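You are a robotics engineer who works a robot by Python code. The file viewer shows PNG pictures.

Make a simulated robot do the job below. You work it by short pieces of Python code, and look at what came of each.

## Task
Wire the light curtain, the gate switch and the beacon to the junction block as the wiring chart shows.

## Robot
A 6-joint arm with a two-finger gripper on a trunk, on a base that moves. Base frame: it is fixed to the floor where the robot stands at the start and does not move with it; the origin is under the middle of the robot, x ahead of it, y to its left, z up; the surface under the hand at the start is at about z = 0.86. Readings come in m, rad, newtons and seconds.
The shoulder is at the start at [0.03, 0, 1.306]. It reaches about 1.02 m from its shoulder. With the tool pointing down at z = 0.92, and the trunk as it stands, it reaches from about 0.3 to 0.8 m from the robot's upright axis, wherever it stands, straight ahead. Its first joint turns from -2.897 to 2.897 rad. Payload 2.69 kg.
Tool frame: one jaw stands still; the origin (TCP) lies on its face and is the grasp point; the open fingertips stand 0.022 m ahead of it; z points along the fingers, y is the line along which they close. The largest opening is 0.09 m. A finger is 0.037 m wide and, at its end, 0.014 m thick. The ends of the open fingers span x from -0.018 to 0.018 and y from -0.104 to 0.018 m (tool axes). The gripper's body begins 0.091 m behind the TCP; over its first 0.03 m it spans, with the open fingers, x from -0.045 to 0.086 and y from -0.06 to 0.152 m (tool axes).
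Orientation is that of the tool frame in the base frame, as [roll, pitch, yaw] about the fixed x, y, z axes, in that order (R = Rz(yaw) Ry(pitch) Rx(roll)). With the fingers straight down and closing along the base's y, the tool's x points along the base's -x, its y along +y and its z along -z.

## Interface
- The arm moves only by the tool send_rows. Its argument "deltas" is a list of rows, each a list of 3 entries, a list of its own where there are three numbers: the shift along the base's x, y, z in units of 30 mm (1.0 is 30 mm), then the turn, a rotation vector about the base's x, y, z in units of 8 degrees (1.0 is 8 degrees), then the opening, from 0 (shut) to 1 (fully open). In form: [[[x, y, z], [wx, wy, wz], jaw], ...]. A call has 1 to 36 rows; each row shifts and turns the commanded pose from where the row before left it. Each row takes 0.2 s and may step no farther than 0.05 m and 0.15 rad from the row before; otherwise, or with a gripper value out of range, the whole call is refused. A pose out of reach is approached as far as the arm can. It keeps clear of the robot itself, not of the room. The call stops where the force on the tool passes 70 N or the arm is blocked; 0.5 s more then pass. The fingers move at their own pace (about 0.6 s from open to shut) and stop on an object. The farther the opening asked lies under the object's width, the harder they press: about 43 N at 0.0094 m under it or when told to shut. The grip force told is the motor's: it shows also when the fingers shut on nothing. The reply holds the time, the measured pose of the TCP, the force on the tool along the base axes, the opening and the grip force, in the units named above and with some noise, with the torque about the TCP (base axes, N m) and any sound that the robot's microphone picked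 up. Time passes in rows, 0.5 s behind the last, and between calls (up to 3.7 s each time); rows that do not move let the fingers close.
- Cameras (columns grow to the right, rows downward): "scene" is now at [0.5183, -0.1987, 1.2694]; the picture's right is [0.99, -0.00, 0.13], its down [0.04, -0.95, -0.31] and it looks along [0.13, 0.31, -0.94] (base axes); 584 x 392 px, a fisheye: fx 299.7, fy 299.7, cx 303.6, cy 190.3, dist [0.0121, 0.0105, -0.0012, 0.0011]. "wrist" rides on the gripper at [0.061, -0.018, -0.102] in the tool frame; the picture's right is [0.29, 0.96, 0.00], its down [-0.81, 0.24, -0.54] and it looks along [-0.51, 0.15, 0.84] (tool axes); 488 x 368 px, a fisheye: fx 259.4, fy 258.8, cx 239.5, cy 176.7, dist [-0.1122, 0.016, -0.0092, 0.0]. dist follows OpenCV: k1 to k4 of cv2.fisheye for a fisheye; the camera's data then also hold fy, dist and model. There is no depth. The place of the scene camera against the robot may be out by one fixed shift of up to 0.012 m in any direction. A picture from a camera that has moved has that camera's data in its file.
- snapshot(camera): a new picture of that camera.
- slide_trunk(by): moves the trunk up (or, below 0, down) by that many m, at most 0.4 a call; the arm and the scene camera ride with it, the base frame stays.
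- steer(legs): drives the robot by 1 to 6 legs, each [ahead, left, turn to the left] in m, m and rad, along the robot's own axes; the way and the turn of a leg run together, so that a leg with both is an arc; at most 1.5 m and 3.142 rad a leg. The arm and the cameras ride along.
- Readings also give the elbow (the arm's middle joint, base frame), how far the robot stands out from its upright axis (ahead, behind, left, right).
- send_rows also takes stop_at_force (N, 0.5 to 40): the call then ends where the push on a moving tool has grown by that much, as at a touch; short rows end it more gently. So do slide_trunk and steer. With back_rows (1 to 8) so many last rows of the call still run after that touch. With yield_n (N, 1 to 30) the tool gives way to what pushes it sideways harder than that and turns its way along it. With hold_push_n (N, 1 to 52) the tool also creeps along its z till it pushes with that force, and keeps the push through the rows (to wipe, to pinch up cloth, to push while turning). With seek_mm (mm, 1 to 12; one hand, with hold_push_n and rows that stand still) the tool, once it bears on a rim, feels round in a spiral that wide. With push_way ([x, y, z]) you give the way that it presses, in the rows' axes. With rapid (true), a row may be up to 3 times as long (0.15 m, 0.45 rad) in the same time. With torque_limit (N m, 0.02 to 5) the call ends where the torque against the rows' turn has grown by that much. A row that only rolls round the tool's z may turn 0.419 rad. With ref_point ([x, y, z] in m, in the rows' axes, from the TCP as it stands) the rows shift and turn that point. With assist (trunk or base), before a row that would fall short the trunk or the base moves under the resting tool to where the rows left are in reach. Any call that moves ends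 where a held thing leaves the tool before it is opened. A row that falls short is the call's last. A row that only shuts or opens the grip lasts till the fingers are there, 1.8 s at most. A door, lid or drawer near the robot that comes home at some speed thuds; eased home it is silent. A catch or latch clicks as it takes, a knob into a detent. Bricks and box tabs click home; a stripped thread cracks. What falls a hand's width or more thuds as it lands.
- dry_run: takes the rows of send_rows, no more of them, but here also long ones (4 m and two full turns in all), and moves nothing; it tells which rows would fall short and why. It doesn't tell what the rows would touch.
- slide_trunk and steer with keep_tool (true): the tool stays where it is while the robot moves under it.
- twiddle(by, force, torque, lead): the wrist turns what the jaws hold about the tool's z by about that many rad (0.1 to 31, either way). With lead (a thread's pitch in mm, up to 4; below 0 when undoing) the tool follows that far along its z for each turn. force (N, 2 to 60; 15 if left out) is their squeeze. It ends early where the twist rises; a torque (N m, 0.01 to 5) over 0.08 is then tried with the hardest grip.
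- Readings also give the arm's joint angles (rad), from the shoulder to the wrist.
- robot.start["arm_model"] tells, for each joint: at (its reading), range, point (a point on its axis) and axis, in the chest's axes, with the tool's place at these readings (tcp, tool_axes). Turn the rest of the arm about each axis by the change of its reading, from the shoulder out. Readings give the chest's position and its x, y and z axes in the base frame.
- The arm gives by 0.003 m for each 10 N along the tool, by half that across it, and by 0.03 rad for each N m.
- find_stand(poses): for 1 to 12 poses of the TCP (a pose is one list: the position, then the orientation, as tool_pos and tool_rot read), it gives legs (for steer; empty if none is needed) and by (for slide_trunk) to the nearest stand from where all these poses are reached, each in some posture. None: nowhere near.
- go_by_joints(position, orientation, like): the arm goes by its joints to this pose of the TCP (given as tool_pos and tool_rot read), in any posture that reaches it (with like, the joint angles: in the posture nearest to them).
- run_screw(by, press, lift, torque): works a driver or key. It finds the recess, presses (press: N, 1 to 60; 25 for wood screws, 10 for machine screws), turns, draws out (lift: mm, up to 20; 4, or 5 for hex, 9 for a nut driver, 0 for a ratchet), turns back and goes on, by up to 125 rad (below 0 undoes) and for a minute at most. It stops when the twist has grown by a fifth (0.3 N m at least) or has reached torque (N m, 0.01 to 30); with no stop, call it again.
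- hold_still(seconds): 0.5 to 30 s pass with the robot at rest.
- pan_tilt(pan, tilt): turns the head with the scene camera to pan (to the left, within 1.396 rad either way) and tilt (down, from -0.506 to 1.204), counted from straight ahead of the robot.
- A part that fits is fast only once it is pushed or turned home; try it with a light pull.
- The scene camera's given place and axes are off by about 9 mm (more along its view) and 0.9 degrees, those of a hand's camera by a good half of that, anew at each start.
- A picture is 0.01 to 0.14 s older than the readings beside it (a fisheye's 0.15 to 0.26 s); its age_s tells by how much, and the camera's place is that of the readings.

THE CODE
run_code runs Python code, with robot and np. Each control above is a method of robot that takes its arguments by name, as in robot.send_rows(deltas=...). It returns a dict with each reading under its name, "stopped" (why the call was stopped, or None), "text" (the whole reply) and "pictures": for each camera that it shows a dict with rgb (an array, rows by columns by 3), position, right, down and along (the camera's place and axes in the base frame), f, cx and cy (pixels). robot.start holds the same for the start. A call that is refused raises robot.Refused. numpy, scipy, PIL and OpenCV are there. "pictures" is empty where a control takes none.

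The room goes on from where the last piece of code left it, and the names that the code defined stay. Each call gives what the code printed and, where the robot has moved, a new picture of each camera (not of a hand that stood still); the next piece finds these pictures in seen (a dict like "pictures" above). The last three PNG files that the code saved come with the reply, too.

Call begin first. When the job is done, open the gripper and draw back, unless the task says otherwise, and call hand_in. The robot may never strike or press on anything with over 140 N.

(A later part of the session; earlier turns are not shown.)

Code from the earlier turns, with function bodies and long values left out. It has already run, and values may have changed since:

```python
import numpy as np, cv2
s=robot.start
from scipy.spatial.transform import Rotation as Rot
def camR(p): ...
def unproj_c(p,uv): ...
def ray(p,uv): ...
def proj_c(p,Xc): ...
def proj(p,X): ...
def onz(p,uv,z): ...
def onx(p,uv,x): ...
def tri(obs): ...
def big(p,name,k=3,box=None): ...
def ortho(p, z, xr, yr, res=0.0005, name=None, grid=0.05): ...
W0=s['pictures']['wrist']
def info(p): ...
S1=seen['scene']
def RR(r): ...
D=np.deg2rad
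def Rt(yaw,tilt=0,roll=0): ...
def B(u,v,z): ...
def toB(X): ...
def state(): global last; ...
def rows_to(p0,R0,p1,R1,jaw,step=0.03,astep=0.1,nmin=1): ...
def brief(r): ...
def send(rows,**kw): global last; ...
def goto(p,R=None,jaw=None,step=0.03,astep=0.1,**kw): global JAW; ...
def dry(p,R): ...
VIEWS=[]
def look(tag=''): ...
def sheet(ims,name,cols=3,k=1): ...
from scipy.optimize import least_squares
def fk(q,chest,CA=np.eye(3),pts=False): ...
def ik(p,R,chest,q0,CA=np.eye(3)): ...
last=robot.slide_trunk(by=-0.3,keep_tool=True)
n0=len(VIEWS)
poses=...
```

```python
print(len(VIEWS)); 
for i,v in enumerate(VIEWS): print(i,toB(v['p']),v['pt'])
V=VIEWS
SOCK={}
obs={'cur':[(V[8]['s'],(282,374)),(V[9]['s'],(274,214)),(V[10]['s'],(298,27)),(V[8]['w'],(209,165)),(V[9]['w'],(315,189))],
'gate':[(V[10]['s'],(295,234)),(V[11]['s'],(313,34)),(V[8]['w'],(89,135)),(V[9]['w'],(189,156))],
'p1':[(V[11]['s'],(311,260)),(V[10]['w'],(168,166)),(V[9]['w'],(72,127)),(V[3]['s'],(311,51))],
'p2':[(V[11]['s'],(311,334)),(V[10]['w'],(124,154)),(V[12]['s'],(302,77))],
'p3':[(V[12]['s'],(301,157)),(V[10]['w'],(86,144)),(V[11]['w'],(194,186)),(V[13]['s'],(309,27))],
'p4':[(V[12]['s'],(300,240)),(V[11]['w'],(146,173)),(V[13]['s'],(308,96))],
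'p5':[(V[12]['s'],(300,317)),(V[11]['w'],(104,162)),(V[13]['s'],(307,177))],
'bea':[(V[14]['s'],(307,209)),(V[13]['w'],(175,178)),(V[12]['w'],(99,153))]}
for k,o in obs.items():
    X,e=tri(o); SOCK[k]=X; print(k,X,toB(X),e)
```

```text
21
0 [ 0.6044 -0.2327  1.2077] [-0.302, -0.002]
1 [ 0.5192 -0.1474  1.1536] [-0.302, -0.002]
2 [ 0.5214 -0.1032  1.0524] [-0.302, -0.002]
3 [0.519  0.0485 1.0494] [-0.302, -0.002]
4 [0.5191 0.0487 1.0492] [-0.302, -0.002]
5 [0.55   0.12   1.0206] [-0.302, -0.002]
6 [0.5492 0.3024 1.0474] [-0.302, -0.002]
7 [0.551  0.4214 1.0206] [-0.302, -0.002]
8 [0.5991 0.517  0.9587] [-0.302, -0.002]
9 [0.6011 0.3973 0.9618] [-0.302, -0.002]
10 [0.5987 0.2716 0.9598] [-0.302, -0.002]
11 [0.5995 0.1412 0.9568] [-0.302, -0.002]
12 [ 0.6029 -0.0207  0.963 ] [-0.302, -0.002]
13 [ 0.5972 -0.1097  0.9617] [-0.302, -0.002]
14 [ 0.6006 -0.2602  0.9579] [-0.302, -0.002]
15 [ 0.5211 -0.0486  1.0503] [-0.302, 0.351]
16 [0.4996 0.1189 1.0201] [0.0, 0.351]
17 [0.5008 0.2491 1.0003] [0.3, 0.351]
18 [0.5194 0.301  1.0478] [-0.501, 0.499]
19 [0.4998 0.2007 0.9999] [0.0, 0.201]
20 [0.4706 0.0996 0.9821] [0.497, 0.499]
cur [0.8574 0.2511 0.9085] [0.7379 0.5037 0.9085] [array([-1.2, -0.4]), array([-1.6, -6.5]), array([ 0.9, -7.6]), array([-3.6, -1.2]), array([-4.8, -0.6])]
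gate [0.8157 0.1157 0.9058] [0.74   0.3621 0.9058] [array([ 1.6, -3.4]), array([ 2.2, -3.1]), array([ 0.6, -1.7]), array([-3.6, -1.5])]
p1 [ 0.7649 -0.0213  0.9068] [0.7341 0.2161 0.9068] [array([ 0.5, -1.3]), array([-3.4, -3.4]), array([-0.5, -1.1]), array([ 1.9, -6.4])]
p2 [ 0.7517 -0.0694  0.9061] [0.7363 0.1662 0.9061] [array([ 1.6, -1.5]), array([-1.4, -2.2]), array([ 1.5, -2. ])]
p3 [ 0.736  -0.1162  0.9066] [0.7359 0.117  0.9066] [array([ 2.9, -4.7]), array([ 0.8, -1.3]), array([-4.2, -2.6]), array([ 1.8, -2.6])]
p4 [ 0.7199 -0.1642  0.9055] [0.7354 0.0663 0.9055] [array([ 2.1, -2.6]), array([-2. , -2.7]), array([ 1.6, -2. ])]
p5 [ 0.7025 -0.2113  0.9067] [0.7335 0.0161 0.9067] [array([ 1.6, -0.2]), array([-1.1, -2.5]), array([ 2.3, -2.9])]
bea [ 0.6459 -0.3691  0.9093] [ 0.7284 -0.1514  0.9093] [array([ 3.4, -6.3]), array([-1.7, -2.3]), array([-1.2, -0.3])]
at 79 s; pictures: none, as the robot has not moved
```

```python
CAL={'w':np.zeros(9),'s':np.zeros(9),'st':np.zeros(3),'sw':np.zeros(3),'sr':np.zeros(3)}
def cam(v,c,CAL_=None,dv=None):
    C=CAL_ or CAL
    p=v[c]; x=C[c]; R0=camR(p)
    R=R0@Rot.from_rotvec(x[:3]).as_matrix(); pos=p['position']+R0@x[3:6]
    if c=='s':
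        pos=pos+v['R']@C['st']+C['sw']; R=Rot.from_rotvec(v['R']@C['sr']).as_matrix()@R
    if dv is not None:
        dR=Rot.from_rotvec(dv[:3]).as_matrix(); R=dR@R; pos=v['p']+dR@(pos-v['p'])+dv[3:6]
    return dict(rgb=p['rgb'],position=pos,right=R[:,0],down=R[:,1],along=R[:,2],f=p['f']*(1+x[6]),fy=p['fy']*(1+x[6]),cx=p['cx']+x[7],cy=p['cy']+x[8],dist=p['dist'])
def patch(p,X,e1,e2,half,res,img=None):
    n=int(round(half/res)); a=np.arange(-n,n+1)*res
    A,Bb=np.meshgrid(a,a)
    P=X+A[...,None]*e1+Bb[...,None]*e2
    uv=proj(p,P.reshape(-1,3)).astype(np.float32)
    return cv2.remap(p['rgb'] if img is None else img,uv[:,0].reshape(A.shape),uv[:,1].reshape(A.shape),cv2.INTER_CUBIC)
EU=B(1,0,0); EV=B(0,1,0); EZ=np.array([0,0,1.])
def find_sock(p,X,half=0.022,res=0.00025,ring=True):
    uv=proj(p,X)[0]; H,W=p['rgb'].shape[:2]
    d=X-p['position']; dist=np.linalg.norm(d)
    if not(6<uv[0]<W-6 and 6<uv[1]<H-6) or d@EU/dist<0.25 or d@p['along']/dist<0.45 or dist>0.45: return None
    P=patch(p,X,-EV,-EZ,half,res); g=P.astype(np.float32).mean(2)
    m=int(0.0062/res); a=np.arange(-m,m+1)*res; rr=np.hypot(*np.meshgrid(a,a))
    T=cv2.GaussianBlur((rr>0.0028).astype(np.float32),(0,0),0.35*dist/p['f']/res+1)
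    N=cv2.matchTemplate(g,T,cv2.TM_CCOEFF_NORMED); _,mx,_,loc=cv2.minMaxLoc(N)
    x,y=loc
    if not(0<x<N.shape[1]-1 and 0<y<N.shape[0]-1): return None
    dx=(N[y,x-1]-N[y,x+1])/(2*(N[y,x-1]-2*N[y,x]+N[y,x+1])); dy=(N[y-1,x]-N[y+1,x])/(2*(N[y-1,x]-2*N[y,x]+N[y+1,x]))
    c=(N.shape[0]-1)/2; Xf=X-EV*(x+dx-c)*res-EZ*(y+dy-c)*res
    return dict(uv=proj(p,Xf)[0],X=Xf,score=mx,P=P,loc=(x+dx+m,y+dy+m))
def collect_socks(views,thr=0.8,half=0.022):
    O=[];ims=[]
    for i,v in views:
        for c in 'sw':
            p=cam(v,c)
            for k,X in SOCK.items():
                f=find_sock(p,X,half)
                if f and f['score']>thr:
                    O.append((i,c,k,f['uv'])); im=np.ascontiguousarray(f['P']); cv2.circle(im,(int(f['loc'][0]),int(f['loc'][1])),2,(255,0,0),-1)
                    im=cv2.resize(im,(88,88),interpolation=cv2.INTER_AREA); cv2.putText(im,f'{i}{c}{k}',(1,10),0,0.35,(0,255,255),1); ims.append(im)
    return O,ims
OS,ims=collect_socks(list(enumerate(VIEWS)))
print(len(OS)); sheet(ims,'a.png',16)
```

```text
127
at 79 s; pictures: a.png
```

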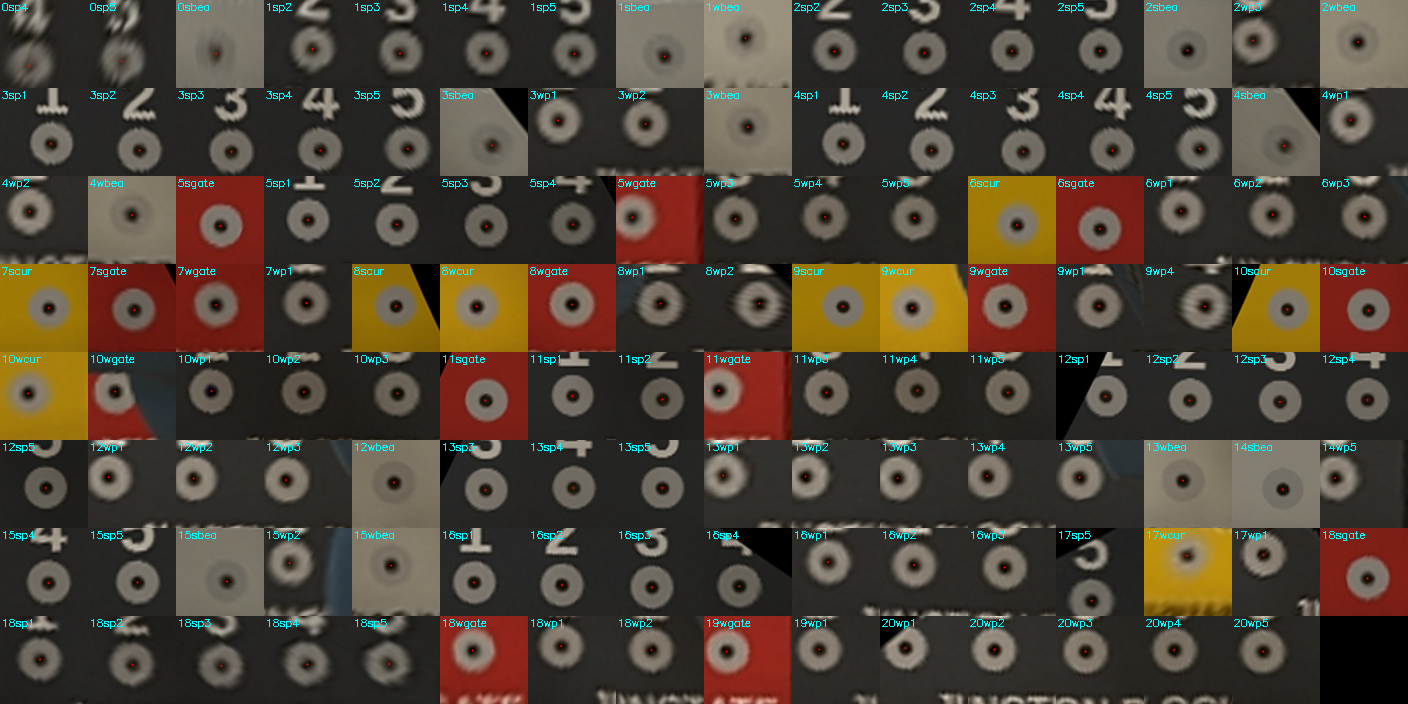

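```python
KEYS=list(SOCK.keys())
def unpackC(x): return {'w':x[0:9],'s':x[9:18],'st':x[18:21],'sw':x[21:24],'sr':x[24:27]}
SIG=np.r_[[.02]*3,[.01]*3,.003,1,1,[.02]*3,[.015]*3,.003,1,1,[.005]*3,[.005]*3,[.005]*3]
def BA(OS,views,sig=SIG,per_view=None,verbose=True):
    vi=sorted(set(o[0] for o in OS)); groups={}
    for i,c,k,uv in OS: groups.setdefault((i,c),[]).append((KEYS.index(k),uv))
    nP=len(KEYS)*3
    def f(x,ret=False):
        C=unpackC(x[:27]*sig); P=x[27:27+nP].reshape(-1,3); res=[]
        dv=x[27+nP:].reshape(-1,6) if per_view is not None else None
        for (i,c),l in groups.items():
            p=cam(views[i],c,C,None if dv is None else dv[vi.index(i)]*per_view)
            res.append((proj(p,P[[a for a,b in l]])-np.array([b for a,b in l])).ravel())
        res=np.concatenate(res)
        if ret: return res
        return np.r_[res/0.3,x[:27],x[27+nP:]]
    x0=np.r_[np.zeros(27),np.array([SOCK[k] for k in KEYS]).ravel(),np.zeros(6*len(vi) if per_view is not None else 0)]
    o=least_squares(f,x0,loss='soft_l1',f_scale=2,x_scale='jac')
    C=unpackC(o.x[:27]*sig); P=o.x[27:27+nP].reshape(-1,3); e=f(o.x,True)
    if verbose:
        print('rms',np.sqrt((e**2).mean()),'max',abs(e).max())
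        for k in C: print(k,C[k])
        for k,X in zip(KEYS,P): print(k,X,toB(X))
    return C,P,(o.x[27+nP:].reshape(-1,6)*per_view if per_view is not None else None)
C1,P1,_=BA(OS,VIEWS)
# variant: camera poses rebuilt from tool readings
wrel=np.mean([v['R'].T@(v['w']['position']-v['p']) for v in VIEWS],0); wrot=Rot.from_matrix([v['R'].T@camR(v['w']) for v in VIEWS]).mean().as_matrix()
print(wrel, np.std([Rot.from_matrix(v['R'].T@camR(v['w'])@wrot.T).as_rotvec() for v in VIEWS],0))
V2=[]
for v in VIEWS:
    sh=v['p']+v['R']@wrel-v['w']['position']
    V2.append(dict(v,w=dict(v['w'],position=v['w']['position']+sh),s=dict(v['s'],position=v['s']['position']+sh)))
C2,P2,_=BA(OS,V2)
```

```text
rms 0.44121851623184916 max 2.1323221296024713
w [-0.0019  0.0032 -0.0018  0.0014 -0.003   0.0081  0.      0.4144  0.8904]
s [-0.0098 -0.0043  0.0028 -0.0046 -0.006  -0.0075 -0.0017  0.7209 -0.2233]
st [ 0.0005 -0.0003 -0.0004]
sw [ 0.0088  0.002  -0.0003]
sr [-0.0018  0.0011 -0.0022]
cur [0.8593 0.2557 0.9052] [0.7382 0.5087 0.9052]
gate [0.8138 0.1232 0.9052] [0.7359 0.3687 0.9052]
p1 [ 0.7671 -0.0141  0.9052] [0.7339 0.2236 0.9052]
p2 [ 0.7509 -0.0615  0.9052] [0.7332 0.1736 0.9052]
p3 [ 0.7347 -0.1087  0.9052] [0.7323 0.1237 0.9052]
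p4 [ 0.7185 -0.156   0.9052] [0.7315 0.0737 0.9052]
p5 [ 0.7023 -0.2033  0.9052] [0.7307 0.0236 0.9052]
bea [ 0.6468 -0.3639  0.9058] [ 0.7275 -0.1462  0.9058]
[ 0.0608 -0.0179 -0.1019] [0.0015 0.0011 0.0012]
rms 0.7042005652991644 max 2.8663963612026464
w [-0.0056  0.004  -0.0028  0.0005 -0.0048  0.0084  0.0015  0.8512  1.1757]
s [ 0.0038 -0.0144 -0.0015 -0.0027 -0.0068 -0.0067 -0.0028  0.6317 -2.9495]
st [-0.0003 -0.001  -0.0031]
sw [ 0.0081  0.0012 -0.0038]
sr [ 0.0032 -0.0038  0.0028]
cur [0.8585 0.254  0.9043] [0.738  0.5069 0.9043]
gate [0.8144 0.1215 0.9033] [0.737  0.3672 0.9033]
p1 [ 0.7668 -0.0153  0.9041] [0.734  0.2224 0.9041]
p2 [ 0.7509 -0.0627  0.9039] [0.7336 0.1724 0.9039]
p3 [ 0.7348 -0.1102  0.9038] [0.7329 0.1223 0.9038]
p4 [ 0.7186 -0.1578  0.9037] [0.7322 0.072  0.9037]
p5 [ 0.7023 -0.2054  0.9037] [0.7314 0.0217 0.9037]
bea [ 0.6468 -0.3656  0.9047] [ 0.7281 -0.1478  0.9047]
at 79 s; pictures: none, as the robot has not moved
```

```python
sig2=SIG.copy(); sig2[[6,15]]=1e-4; sig2[[7,8,16,17]]=0.3
C3,P3,dv=BA(OS,VIEWS,sig2,per_view=np.r_[[0.0015]*3,[0.0006]*3])
print(np.round(dv*1000,1))
CAL.update(C3)
for k,X in zip(KEYS,P3): SOCK[k]=X
a=np.polyfit([toB(X)[1] for X in P3],[toB(X)[0] for X in P3],1); print(a,np.degrees(a[0]))
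```

```text
rms 0.2113404101059227 max 1.0809211542411958
w [-0.0005 -0.0002 -0.0017  0.0018 -0.0039  0.0085  0.      0.0319  0.1838]
s [-0.0096 -0.01    0.0035 -0.0026 -0.0061 -0.0078 -0.      0.0313 -0.1122]
st [ 0.0008  0.0005 -0.0019]
sw [ 0.0088  0.0011 -0.0028]
sr [-0.0005  0.0017 -0.002 ]
cur [0.8592 0.2559 0.9046] [0.7381 0.5088 0.9046]
gate [0.8144 0.1229 0.9042] [0.7366 0.3685 0.9042]
p1 [ 0.7674 -0.0146  0.9045] [0.7343 0.2233 0.9045]
p2 [ 0.7511 -0.0618  0.9046] [0.7334 0.1733 0.9046]
p3 [ 0.7348 -0.109   0.9046] [0.7325 0.1234 0.9046]
p4 [ 0.7185 -0.1562  0.9046] [0.7316 0.0735 0.9046]
p5 [ 0.7023 -0.2034  0.9046] [0.7308 0.0235 0.9046]
bea [ 0.647  -0.364   0.9048] [ 0.7279 -0.1462  0.9048]
[[-0.1 -0.5 -0.4  0.3 -0.1  0. ]
 [-0.4  0.8  6.8 -0.3  0.5  0. ]
 [ 0.1 -0.2 -0.5  0.2 -0.1 -0. ]
 [ 0.2  0.2  0.1 -0.5  0.1  0.2]
 [ 0.1  0.2  0.2 -0.5  0.1  0.1]
 [-0.2 -0.1 -0.3  0.1 -0.5  0. ]
 [ 1.  -0.2  0.1  0.2  0.2 -0.2]
 [ 1.  -0.2  0.5  0.4  0.2 -0.2]
 [ 0.4  0.  -1.9  0.2  0.  -0.2]
 [-0.6 -0.1  1.  -0.   0.3  0.4]
 [ 0.3 -0.2  0.6 -0.3  0.1  0.2]
 [-0.7  0.3  0.   0.  -0.2 -0.1]
 [ 0.1  0.2 -1.1  0.1 -0.  -0.3]
 [ 0.9  0.1 -0.5  0.1  0.1 -0.6]
 [-0.1  0.   0.6 -0.2  0.1  0.1]
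 [ 0.   0.3 -0.2 -0.1  0.3 -0.1]
 [ 0.3 -1.2 -0.2  0.2  0.   0.7]
 [-0.9  0.5  1.3  0.3 -0.2 -0.2]
 [-0.4  0.3  0.2 -0.2 -0.   0. ]
 [-0.8 -0.2 -1.8  0.  -1.7  0.1]
 [-0.2 -0.2  0.   0.1 -0.1  0.1]]
[0.0159 0.7305] 0.9127786129497191
at 79 s; pictures: none, as the robot has not moved
```

```python
BY=-18.91; EU=B(1,0,0); EV=B(0,1,0)
for k in KEYS: print(k,toB(SOCK[k]))
def top(p,z,ur,vr,res=0.0005,grid=0.05,lab=True):
    us=np.arange(ur[1],ur[0],-res); vs=np.arange(vr[1],vr[0],-res)
    U,Vv=np.meshgrid(us,vs,indexing='ij')
    P=U[...,None]*EU+Vv[...,None]*EV+z*EZ
    uv=proj(p,P.reshape(-1,3)).astype(np.float32)
    im=np.ascontiguousarray(cv2.remap(p['rgb'],uv[:,0].reshape(U.shape),uv[:,1].reshape(U.shape),cv2.INTER_CUBIC))
    if grid:
        ov=im.copy()
        for x in np.arange(np.ceil(ur[0]/grid)*grid,ur[1],grid):
            r=int(round((ur[1]-x)/res)); cv2.line(ov,(0,r),(im.shape[1],r),(255,255,255),1)
            for I in(im,ov): cv2.putText(I,f'{x:.2f}',(2,r-2),0,0.42,(0,255,255),1)
        for y in np.arange(np.ceil(vr[0]/grid)*grid,vr[1],grid):
            c=int(round((vr[1]-y)/res)); cv2.line(ov,(c,0),(c,im.shape[0]),(255,255,255),1)
            for I in(im,ov): cv2.putText(I,f'{y:.2f}',(c+2,12),0,0.42,(0,255,255),1)
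        im=cv2.addWeighted(im,0.78,ov,0.22,0)
    return im
ims=[top(cam(VIEWS[i],c),0.868,(0.55,0.67),(0.15,0.25),0.0002,0.01) for i,c in [(19,'s'),(16,'s'),(3,'s'),(17,'s'),(5,'s'),(11,'w')]]
sheet(ims,'a.png',3)
v0=dict(s=S1,w=W0,p=np.array(s['tool_pos']),R=RR(s))
a=top(cam(v0,'s'),0.864,(0.35,0.8),(-0.3,0.75),0.0007); b=top(cam(v0,'w'),0.864,(0.35,0.8),(-0.3,0.75),0.0007)
sheet([a,b],'b.png',1)
```

```text
cur [0.7299 0.5205 0.9046]
gate [0.7307 0.3802 0.9042]
p1 [0.7307 0.2349 0.9045]
p2 [0.7306 0.1849 0.9046]
p3 [0.7304 0.135  0.9046]
p4 [0.7304 0.0851 0.9046]
p5 [0.7303 0.0351 0.9046]
bea [ 0.7301 -0.1347  0.9048]
at 79 s; pictures: a.png, b.png
```

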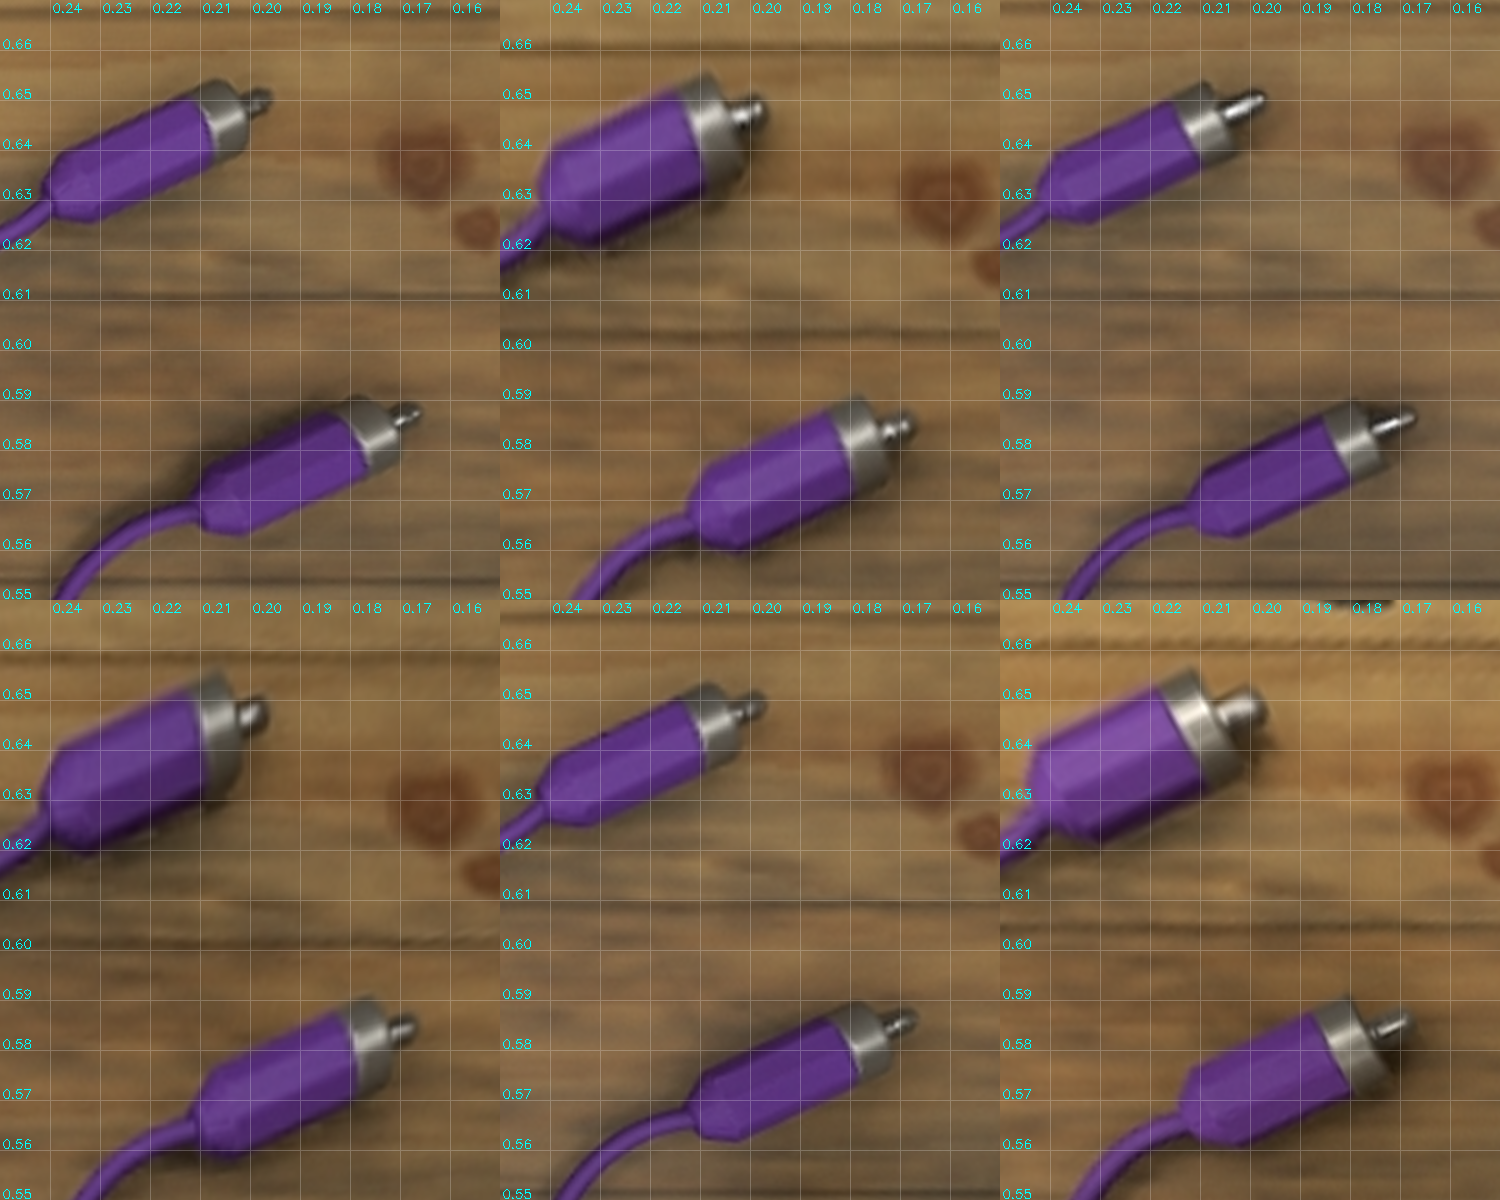

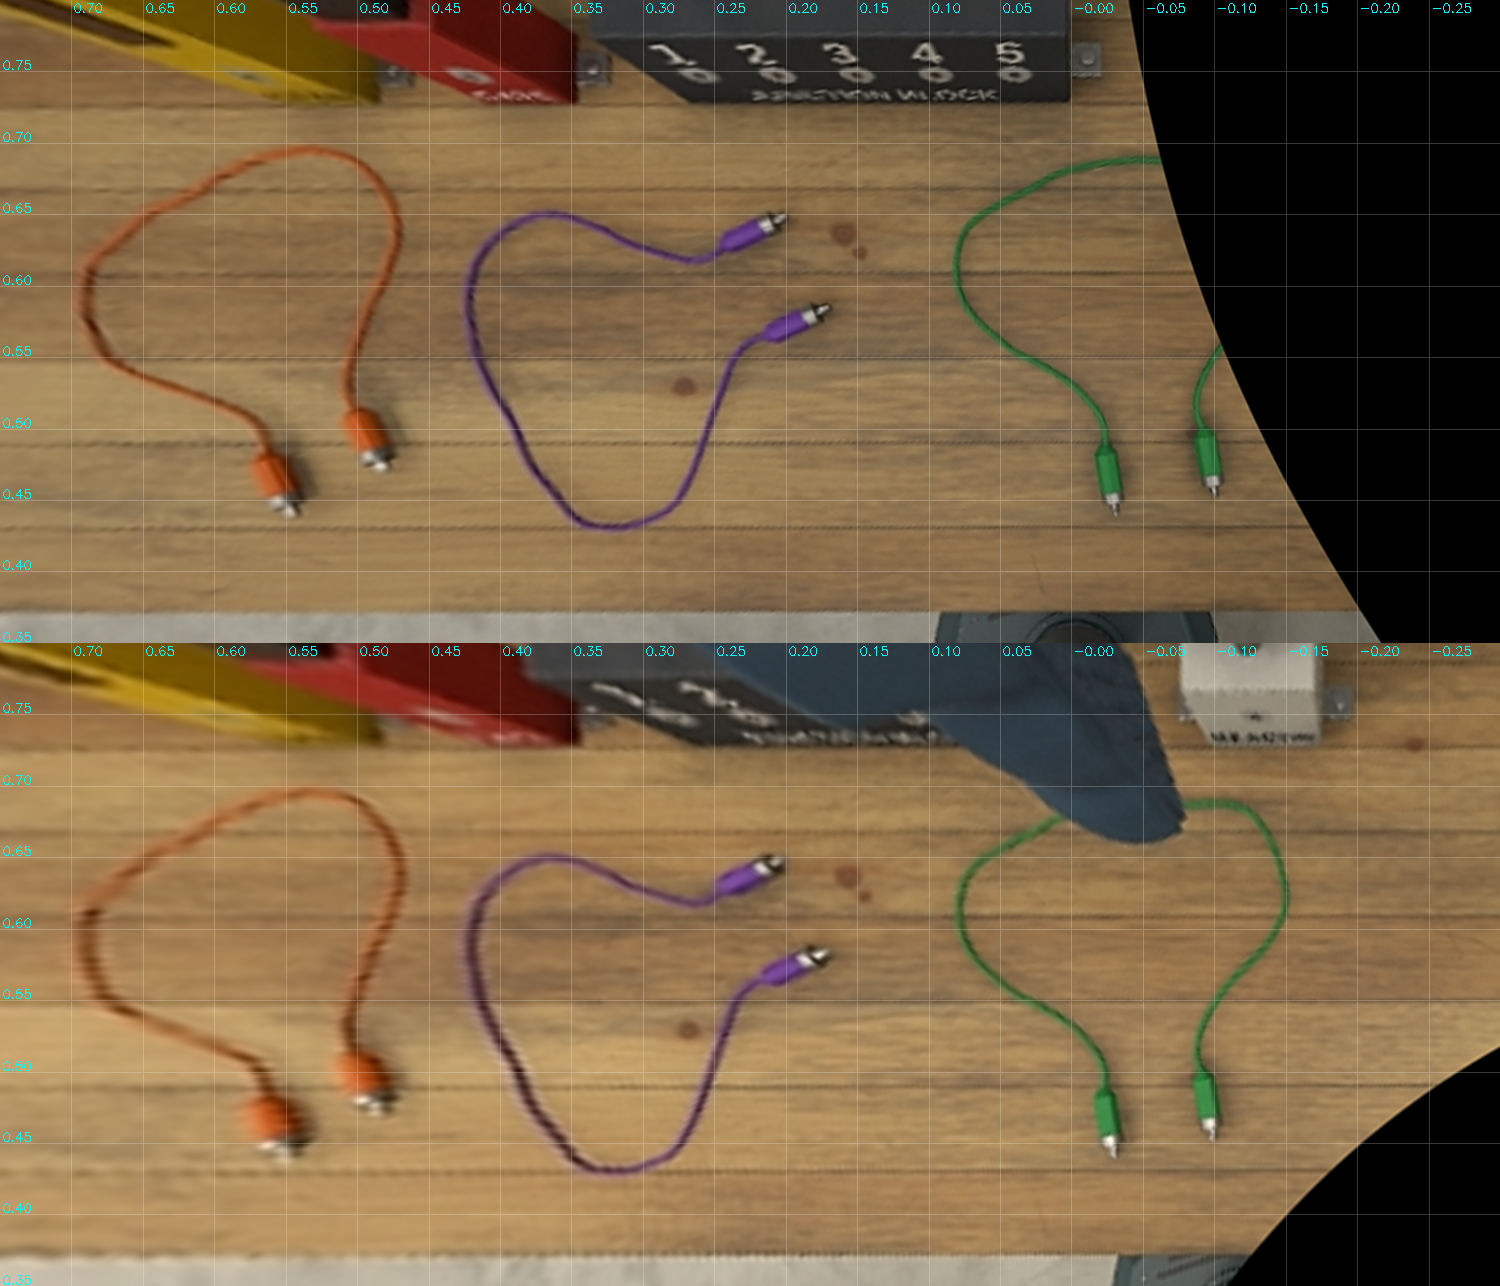

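```python
def tool(v):
    R=camR(v['w'])@wrot.T; return v['w']['position']-R@wrel,R
def look(tag='',wait=0.8):
    global last
    last=st=robot.hold_still(seconds=wait)
    w=robot.snapshot(camera='wrist')['pictures']['wrist']; sc=robot.snapshot(camera='scene')['pictures']['scene']
    v=dict(tag=tag,w=w,s=sc,p=np.array(st['tool_pos']),R=RR(st),pt=st['head pan, tilt'],q=st['joint angles'],r=st)
    v['tp'],v['tR']=tool(v)
    VIEWS.append(v); return v
for v in VIEWS: v['tp'],v['tR']=tool(v)
robot.pan_tilt(pan=0.0,tilt=0.35)
for tilt in (0,8,12,16,20,25,30):
    r=goto(np.array([0.56,-0.02,1.02]),Rt(0,tilt),jaw=0.25); v=look('geo')
    r=v['r']; print(tilt,r['stands out'],round(r['stands out'][0]+r['robot x, y, heading'][0]-v['tp'][0],4),'box corner',round(0.018*np.cos(D(tilt))+0.022*np.sin(D(tilt)),4),r['grip_width'])
def toolview(v,c,y,xr=(-0.06,0.06),zr=(-0.04,0.05),res=0.0002,grid=0.01):
    p=cam(v,c); xs=np.arange(xr[1],xr[0],-res); zs=np.arange(zr[0],zr[1],res); X,Z=np.meshgrid(xs,zs)
    P=np.stack([X,np.full_like(X,y),Z],-1).reshape(-1,3)@v['tR'].T+v['tp']
    uv=proj(p,P).astype(np.float32)
    im=np.ascontiguousarray(cv2.remap(p['rgb'],uv[:,0].reshape(X.shape),uv[:,1].reshape(X.shape),cv2.INTER_CUBIC)); ov=im.copy()
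    for x in np.arange(np.ceil(xr[0]/grid)*grid,xr[1],grid):
        c_=int(round((xr[1]-x)/res)); cv2.line(ov,(c_,0),(c_,im.shape[0]),(255,255,255),1)
        for I in(im,ov): cv2.putText(I,f'{x*1000:.0f}',(c_+2,12),0,0.42,(0,255,255),1)
    for z in np.arange(np.ceil(zr[0]/grid)*grid,zr[1],grid):
        r_=int(round((z-zr[0])/res)); cv2.line(ov,(0,r_),(im.shape[1],r_),(255,255,255),1)
        for I in(im,ov): cv2.putText(I,f'{z*1000:.0f}',(2,r_-2),0,0.42,(0,255,255),1)
    return cv2.addWeighted(im,0.78,ov,0.22,0)
sheet([toolview(v,'s',0.004),toolview(VIEWS[18],'s',0.004),toolview(VIEWS[20],'s',0.004),toolview(VIEWS[16],'w',0.0)],'a.png',2)
big(v['w'],'b.png',2.5)
```

```text
0 [0.605, 0.27, 0.27, 0.27] 0.047 box corner 0.018 0.0223
8 [0.595, 0.27, 0.27, 0.27] 0.0341 box corner 0.0209 0.0223
12 [0.588, 0.27, 0.27, 0.27] 0.0293 box corner 0.0222 0.0223
16 [0.582, 0.27, 0.27, 0.27] 0.0232 box corner 0.0234 0.0223
20 [0.582, 0.27, 0.27, 0.27] 0.0226 box corner 0.0244 0.0223
25 [0.584, 0.27, 0.27, 0.27] 0.0246 box corner 0.0256 0.0223
30 [0.585, 0.27, 0.27, 0.27] 0.0241 box corner 0.0266 0.0223
at 94 s; pictures: scene, wrist, a.png, b.png
```

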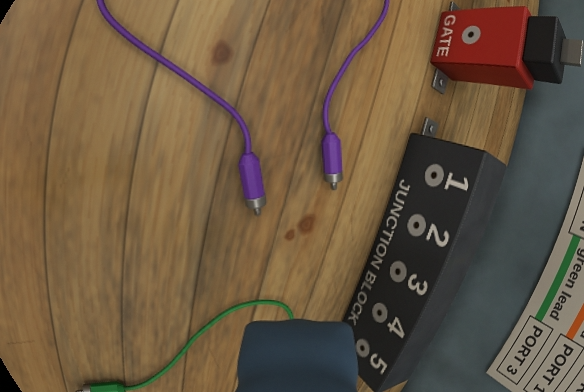

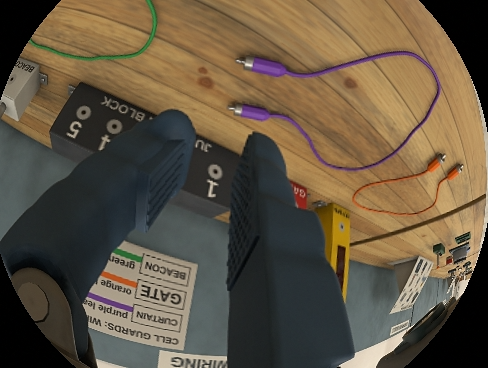

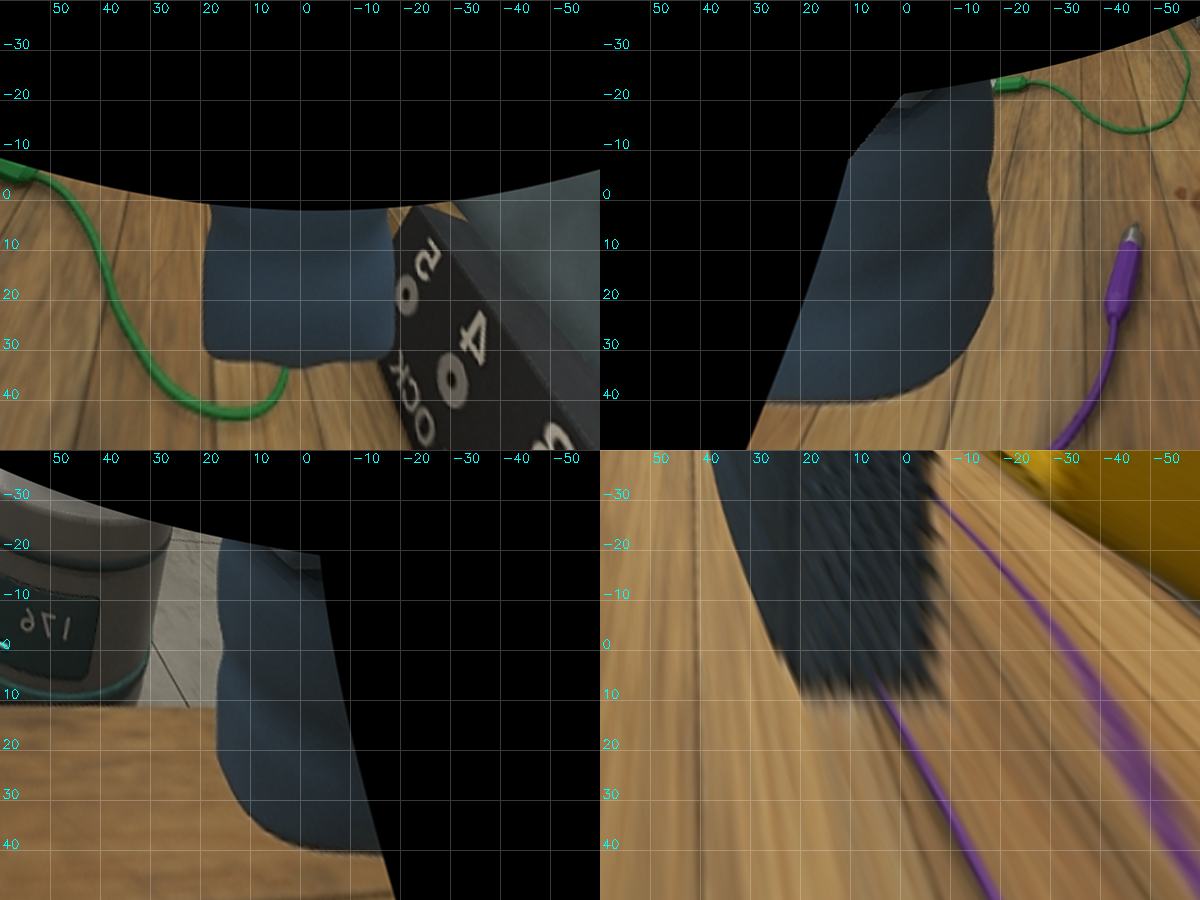

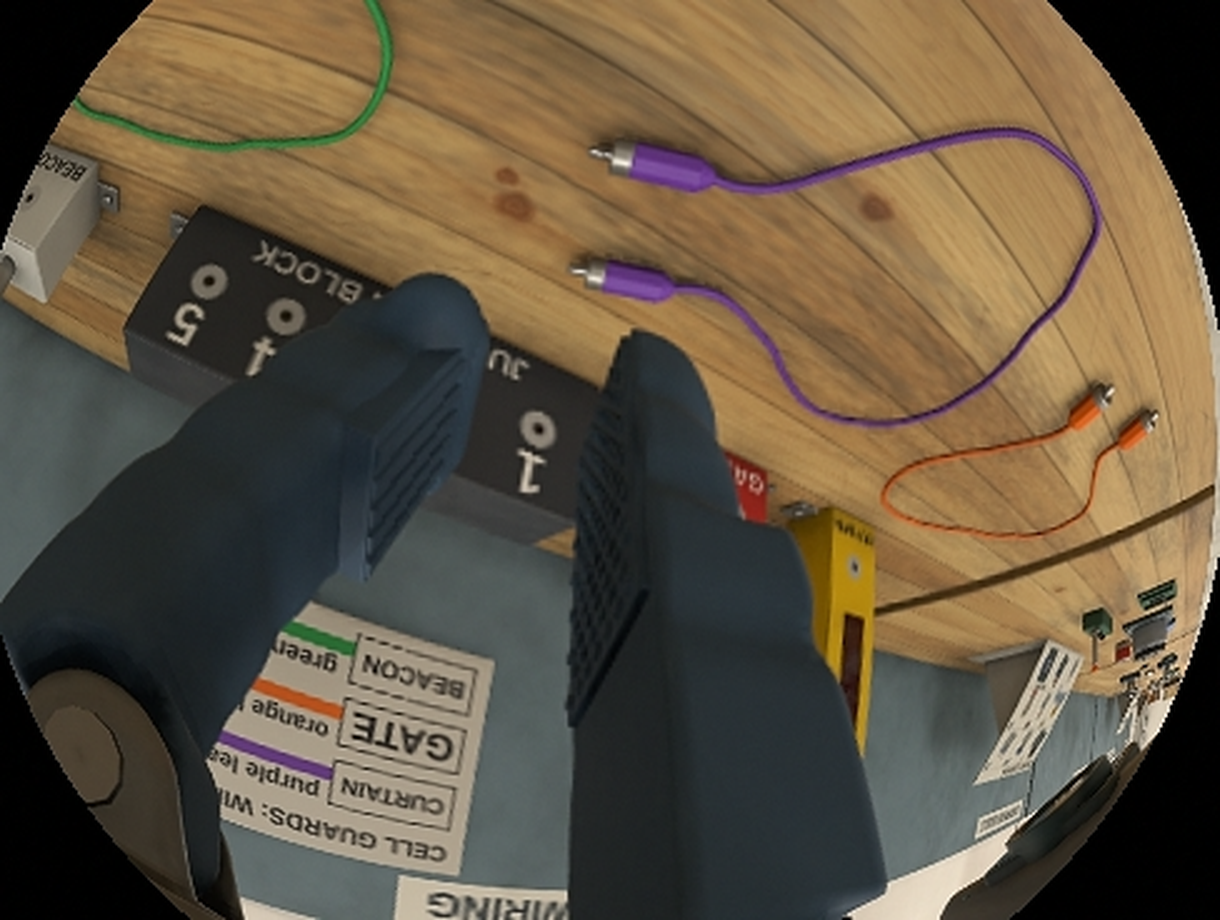

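```python
def toolside(v,c,x,yr=(-0.05,0.035),zr=(-0.05,0.04),res=0.0002,grid=0.01):
    p=cam(v,c); ys=np.arange(yr[0],yr[1],res); zs=np.arange(zr[0],zr[1],res); Y,Z=np.meshgrid(ys,zs)
    P=np.stack([np.full_like(Y,x),Y,Z],-1).reshape(-1,3)@v['tR'].T+v['tp']
    uv=proj(p,P).astype(np.float32)
    img=(255*(p['rgb']/255.)**0.6).astype(np.uint8)
    im=np.ascontiguousarray(cv2.remap(img,uv[:,0].reshape(Y.shape),uv[:,1].reshape(Y.shape),cv2.INTER_CUBIC)); ov=im.copy()
    for y in np.arange(np.ceil(yr[0]/grid)*grid,yr[1],grid):
        c_=int(round((y-yr[0])/res)); cv2.line(ov,(c_,0),(c_,im.shape[0]),(255,255,255),1)
        for I in(im,ov): cv2.putText(I,f'{y*1000:.0f}',(c_+2,12),0,0.42,(0,255,255),1)
    for z in np.arange(np.ceil(zr[0]/grid)*grid,zr[1],grid):
        r_=int(round((z-zr[0])/res)); cv2.line(ov,(0,r_),(im.shape[1],r_),(255,255,255),1)
        for I in(im,ov): cv2.putText(I,f'{z*1000:.0f}',(2,r_-2),0,0.42,(0,255,255),1)
    return cv2.addWeighted(im,0.78,ov,0.22,0)
ims=[];ims2=[]
goto(np.array([0.50,-0.02,1.0]),Rt(0,0))
for j in (0.35,0.155,0.03):
    JAW=j; send([[[0,0,0],[0,0,0],j]]*3); v=look('geo'); print(v['r']['grip_width'],v['r']['finger_force'])
    ims.append(toolside(v,'w',0.017)); ims2.append(v['w']['rgb'][80:330,110:360])
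sheet(ims,'a.png',3,1.2); sheet(ims2,'b.png',3,2.2)
```

```text
0.0315 0.1
0.0136 0.1
0.0033 0.1
at 101 s; pictures: scene, wrist, a.png, b.png
```

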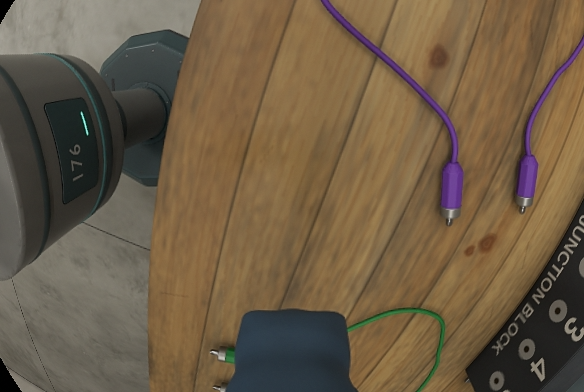

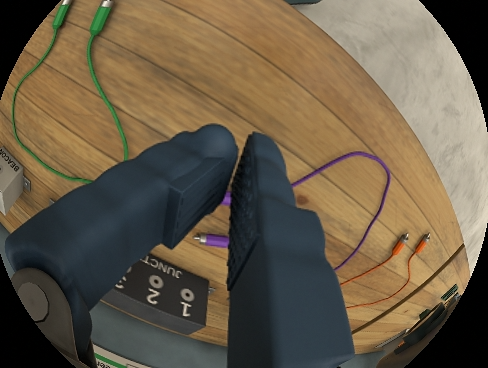

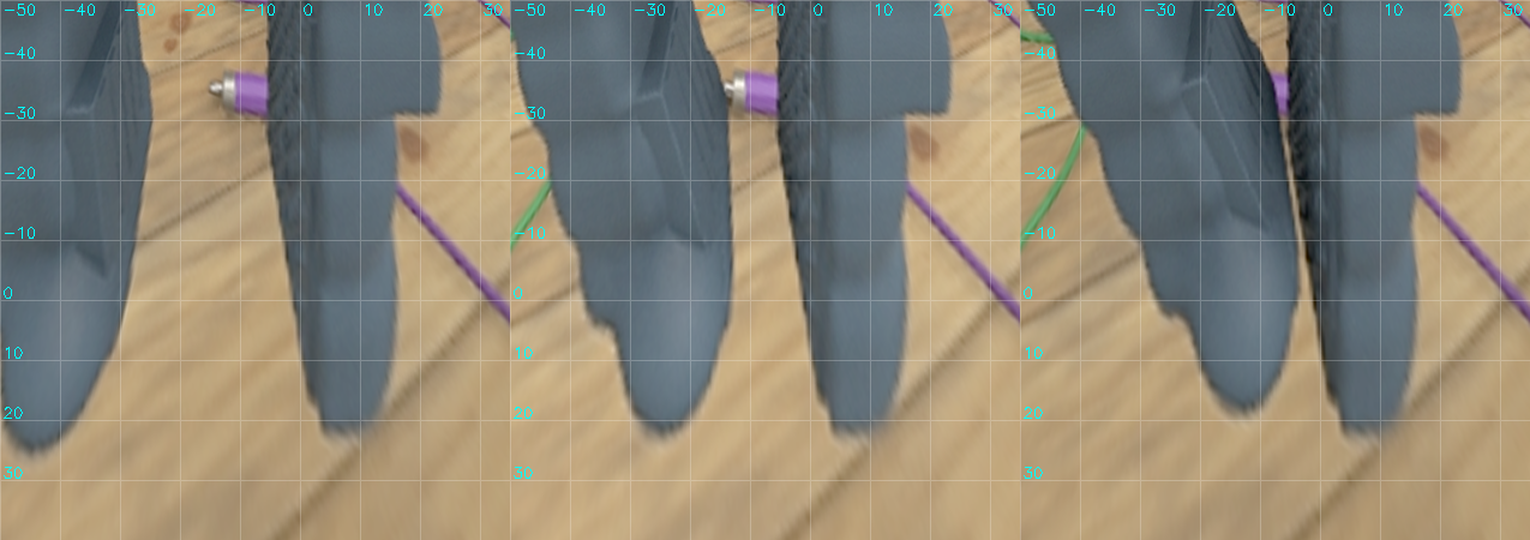

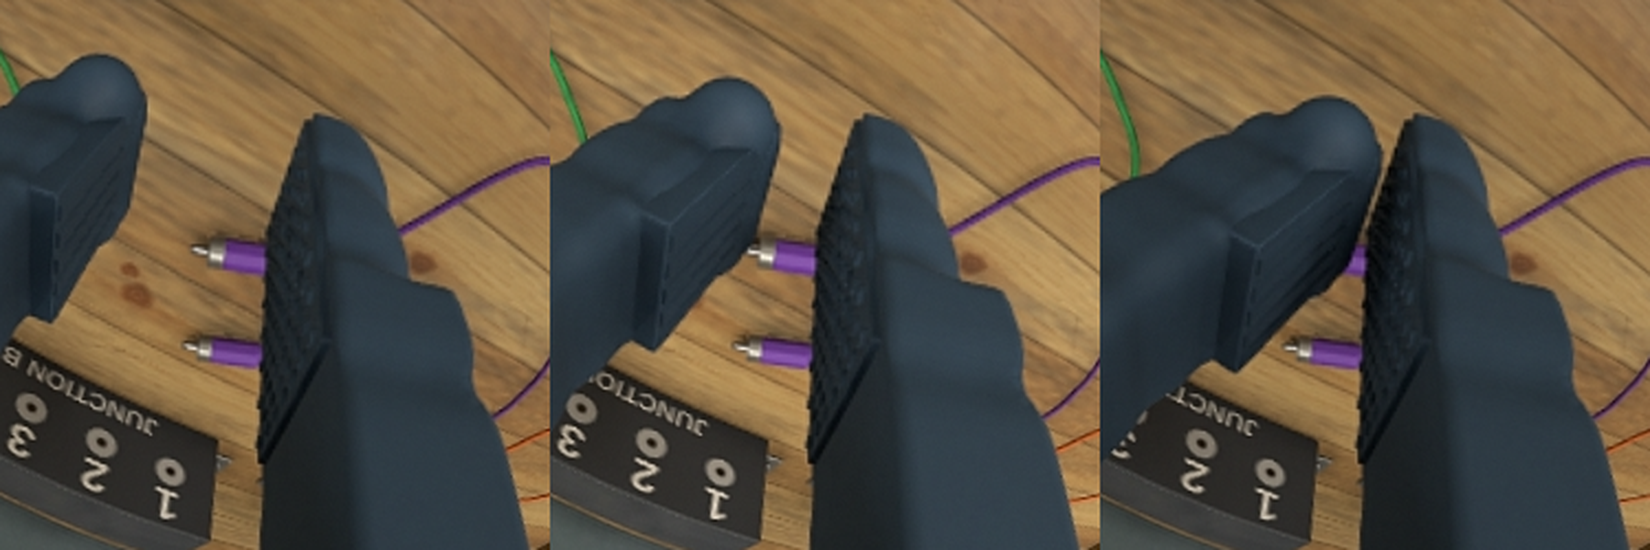

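```python
def pose_now():
    w=robot.snapshot(camera='wrist')['pictures']['wrist']; return tool(dict(w=w))
def move(p,R=None,jaw=None,step=0.03,astep=0.1,**kw):
    global JAW
    if jaw is not None: JAW=jaw
    p0,R0=pose_now()
    if R is None: R=R0
    return send(rows_to(p0,R0,p,R,JAW,step,astep),**kw)
def fine(p,R,tol=0.0004,atol=0.004,n=4,verbose=True,**kw):
    for i in range(n):
        state(); p0,R0=pose_now(); e=np.array(p)-p0; a=Rot.from_matrix(R@R0.T).as_rotvec()
        if np.linalg.norm(e)<tol and np.linalg.norm(a)<atol: break
        r=send(rows_to(p0,R0,p,R,JAW,0.004,0.03),**kw)
        if r['stopped']: break
    else:
        state(); p0,R0=pose_now(); e=np.array(p)-p0; a=Rot.from_matrix(R@R0.T).as_rotvec()
    if verbose: print('fine',i,'err mm',np.round(toB(e)*1000,2),'mrad',np.round(a*1000,1))
def shift(d,step=0.001,jaw=None,**kw):
    global JAW
    if jaw is not None: JAW=jaw
    d=np.array(d,float); n=int(max(1,np.ceil(np.linalg.norm(d)/step-1e-9)))
    return send([[(d/n/0.03).tolist(),[0,0,0],float(JAW)]]*n,**kw)
def setjaw(j,n=1):
    global JAW
    JAW=j; return send([[[0,0,0],[0,0,0],float(j)]]*n)
def feel(t=1.0):
    global last
    last=robot.hold_still(seconds=t); p,R=pose_now()
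    print('  B',toB(p),'F(uvz)',np.round(toB(np.array(last['wrist_force'])),1),'T',last['ft_torque'],'w',last['grip_width'],'ff',last['finger_force']); return p,R
for tilt,j in ((0,0.17),(16,0.17),(16,0.25)):
    R=Rt(BY,tilt); move(B(0.52,0.13,0.90),R,jaw=j); fine(B(0.52,0.13,0.894),R)
    feel()
    r=shift([0,0,-0.016],0.0007,stop_at_force=3); print(brief(r)); feel()
    shift([0,0,0.015],0.005)
```

```text
fine 3 err mm [0.88 0.11 0.59] mrad [-7.  -0.4  1.2]
  B [0.5192 0.1299 0.8934] F(uvz) [ 0.2 -0.8  1.2] T [-0.02, 0.02, 0.0] w 0.0154 ff 0.0
STOPPED: stopped in row 18: the force on the tool changed by as much as was asked; the commanded pose now lies on the row's line, as far along as the tool got
t=112.4 pos=[0.5347, -0.0452, 0.8824] rot=[3.137, -0.001, 2.81] F=[0.8, -1.0, 0.7] T=[-0.02, -0.02, 0.03] w=0.0154 ff=0.1 stop=stopped in row 18: the force on the tool changed by as much as was asked; the commanded pose now lies on the row's line, as far along as the tool got
  B [0.5201 0.1301 0.8825] F(uvz) [ 0.2 -0.   1.2] T [-0.01, -0.02, 0.0] w 0.0154 ff 0.1
fine 3 err mm [ 1.62  0.45 -0.97] mrad [-4.7  8.5 -0.2]
  B [0.5184 0.1297 0.895 ] F(uvz) [ 0.2  0.5 -0.3] T [0.01, 0.04, -0.01] w 0.0154 ff 0.1
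STOPPED: stopped in row 16: the force on the tool changed by as much as was asked; the commanded pose now lies on the row's line, as far along as the tool got
t=125.0 pos=[0.5339, -0.0448, 0.8849] rot=[3.134, 0.285, 2.81] F=[-0.3, -0.1, -0.1] T=[-0.03, 0.01, 0.03] w=0.0154 ff=0.0 stop=stopped in row 16: the force on the tool changed by as much as was asked; the commanded pose now lies on the row's line, as far along as the tool got
  B [0.5194 0.1298 0.8854] F(uvz) [ 0.7 -0.2  1.3] T [-0.07, -0.05, 0.0] w 0.0154 ff 0.1
fine 3 err mm [-0.09  0.84  3.64] mrad [-4.   7.2  0.5]
  B [0.5201 0.1292 0.8904] F(uvz) [-0.  -0.2 -0.3] T [0.04, -0.02, 0.01] w 0.0218 ff 0.1
STOPPED: stopped in row 12: the force on the tool changed by as much as was asked; the commanded pose now lies on the row's line, as far along as the tool got
t=137.0 pos=[0.5338, -0.0474, 0.8842] rot=[3.136, 0.286, 2.809] F=[0.4, -0.8, 0.4] T=[-0.01, 0.03, 0.02] w=0.0218 ff=0.1 stop=stopped in row 12: the force on the tool changed by as much as was asked; the commanded pose now lies on the row's line, as far along as the tool got
  B [0.5193 0.129  0.8852] F(uvz) [ 0.4 -0.9  0.8] T [0.02, 0.0, 0.01] w 0.0218 ff 0.1
at 139 s; pictures: scene, wrist
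```

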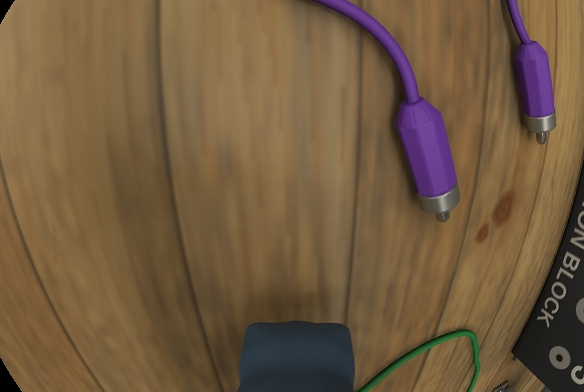

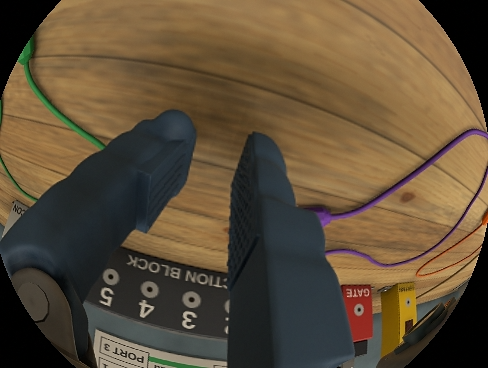

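```python
move(B(0.52,0.13,0.92),Rt(BY,16)); state()
p00,R00=pose_now(); t00=np.array(last['tool_pos']); cum=np.zeros(3)
def tstep(d):
    global cum
    cum=cum+np.array(d); r=shift(B(*d),0.002); state(); p,R=pose_now()
    print('cmd',np.round(cum*1000,1),'cam',np.round(toB(p-p00)*1000,1),'read',np.round(toB(np.array(last['tool_pos'])-t00)*1000,1),'rot',np.round(toB(Rot.from_matrix(R@R00.T).as_rotvec())*1000,1))
for d in [(0,0,0)]+[(0,0,-0.001)]*4+[(0,0,0.001)]*4+[(0,0.001,0)]*4+[(0,-0.001,0)]*4+[(0.001,0,0)]*4+[(-0.001,0,0)]*4: tstep(d)
```

```text
cmd [0. 0. 0.] cam [-0. -0. -0.] read [0. 0. 0.] rot [ 0.   0.1 -0. ]
cmd [ 0.  0. -1.] cam [-0.7 -0.4 -0.1] read [-0.7 -0.8 -0.2] rot [ 1.6  1.1 -1.3]
cmd [ 0.  0. -2.] cam [-0.7 -2.2 -0.5] read [-0.6 -1.  -2.6] rot [ 1.8 -0.1 -1.2]
cmd [ 0.  0. -3.] cam [-0.6  0.2 -2.9] read [-1.9 -1.6 -2.7] rot [ 2.1  0.  -0.5]
cmd [ 0.  0. -4.] cam [ 0.  -1.1 -4. ] read [-0.  -1.5 -3.9] rot [ 2.   0.8 -0.1]
cmd [ 0.  0. -3.] cam [ 0.3 -0.6 -3. ] read [-1.  -1.2 -2.9] rot [0.4 1.8 0.3]
cmd [ 0.  0. -2.] cam [-0.6  0.2 -2.7] read [-0.8 -0.6 -2.8] rot [1.3 0.4 0.6]
cmd [ 0.  0. -1.] cam [-0.7  1.2 -1. ] read [-0.2 -1.6 -1.2] rot [ 1.6  1.3 -0.1]
cmd [0. 0. 0.] cam [ 0.9 -0.6  0.2] read [-1.  -1.2 -0.3] rot [0.4 1.4 1.2]
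cmd [0. 1. 0.] cam [ 0.8 -0.2  0.1] read [-0.8 -0.3 -0.6] rot [ 1.5 -0.3 -0.1]
cmd [0. 2. 0.] cam [0.7 2.4 0.2] read [-2.6  0.9  0.7] rot [ 1.5 -0.4  0.3]
cmd [0. 3. 0.] cam [-0.7  2.4  0.8] read [-1.5  1.9 -0.9] rot [ 0.2  1.  -0.7]
cmd [0. 4. 0.] cam [-0.7  2.4  0.8] read [-1.5  1.9 -0.9] rot [ 0.2  1.  -0.6]
cmd [0. 3. 0.] cam [0.4 2.6 1.7] read [-0.8  1.7 -0.1] rot [ 0.2 -1.3  0.8]
cmd [0. 2. 0.] cam [-0.4  2.2  0. ] read [-1.3  0.9  0.2] rot [2.  1.3 0.3]
cmd [0. 1. 0.] cam [0.5 0.9 1.3] read [-1.9  0.6 -0.1] rot [ 0.2  1.  -0.1]
cmd [0. 0. 0.] cam [ 0.7 -1.7 -0.4] read [-1.4 -0.7  0.4] rot [ 1.4 -0.3  0.4]
cmd [1. 0. 0.] cam [-0.1 -0.7  0.6] read [-1.2 -2.5  0.5] rot [-0.8  0.7  1.4]
cmd [2. 0. 0.] cam [ 0.9 -1.4  1.5] read [ 0.6 -1.6  1. ] rot [ 0.1 -1.   0.4]
cmd [3. 0. 0.] cam [2.3 0.1 1.5] read [ 0.4 -0.7 -0.6] rot [ 0.6  2.1 -0.6]
cmd [4. 0. 0.] cam [ 2.7 -1.  -0.2] read [ 1.7 -0.9  0.9] rot [ 2.4 -0.7  0.4]
cmd [3. 0. 0.] cam [ 3.5 -0.9  0.4] read [ 1.6 -1.7  0.6] rot [ 2.4  1.1 -0.3]
cmd [2. 0. 0.] cam [ 3.5 -1.   0.4] read [ 1.6 -1.7  0.6] rot [ 2.4  1.2 -0.4]
cmd [1. 0. 0.] cam [-0.7 -0.3  0.4] read [-0.2 -1.5  0.5] rot [-0.8  0.7  0.2]
cmd [0. 0. 0.] cam [-1.8 -0.4  1.8] read [-1.8 -0.3  1.6] rot [ 1.4  1.2 -0.3]
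at 165 s; pictures: scene, wrist
```

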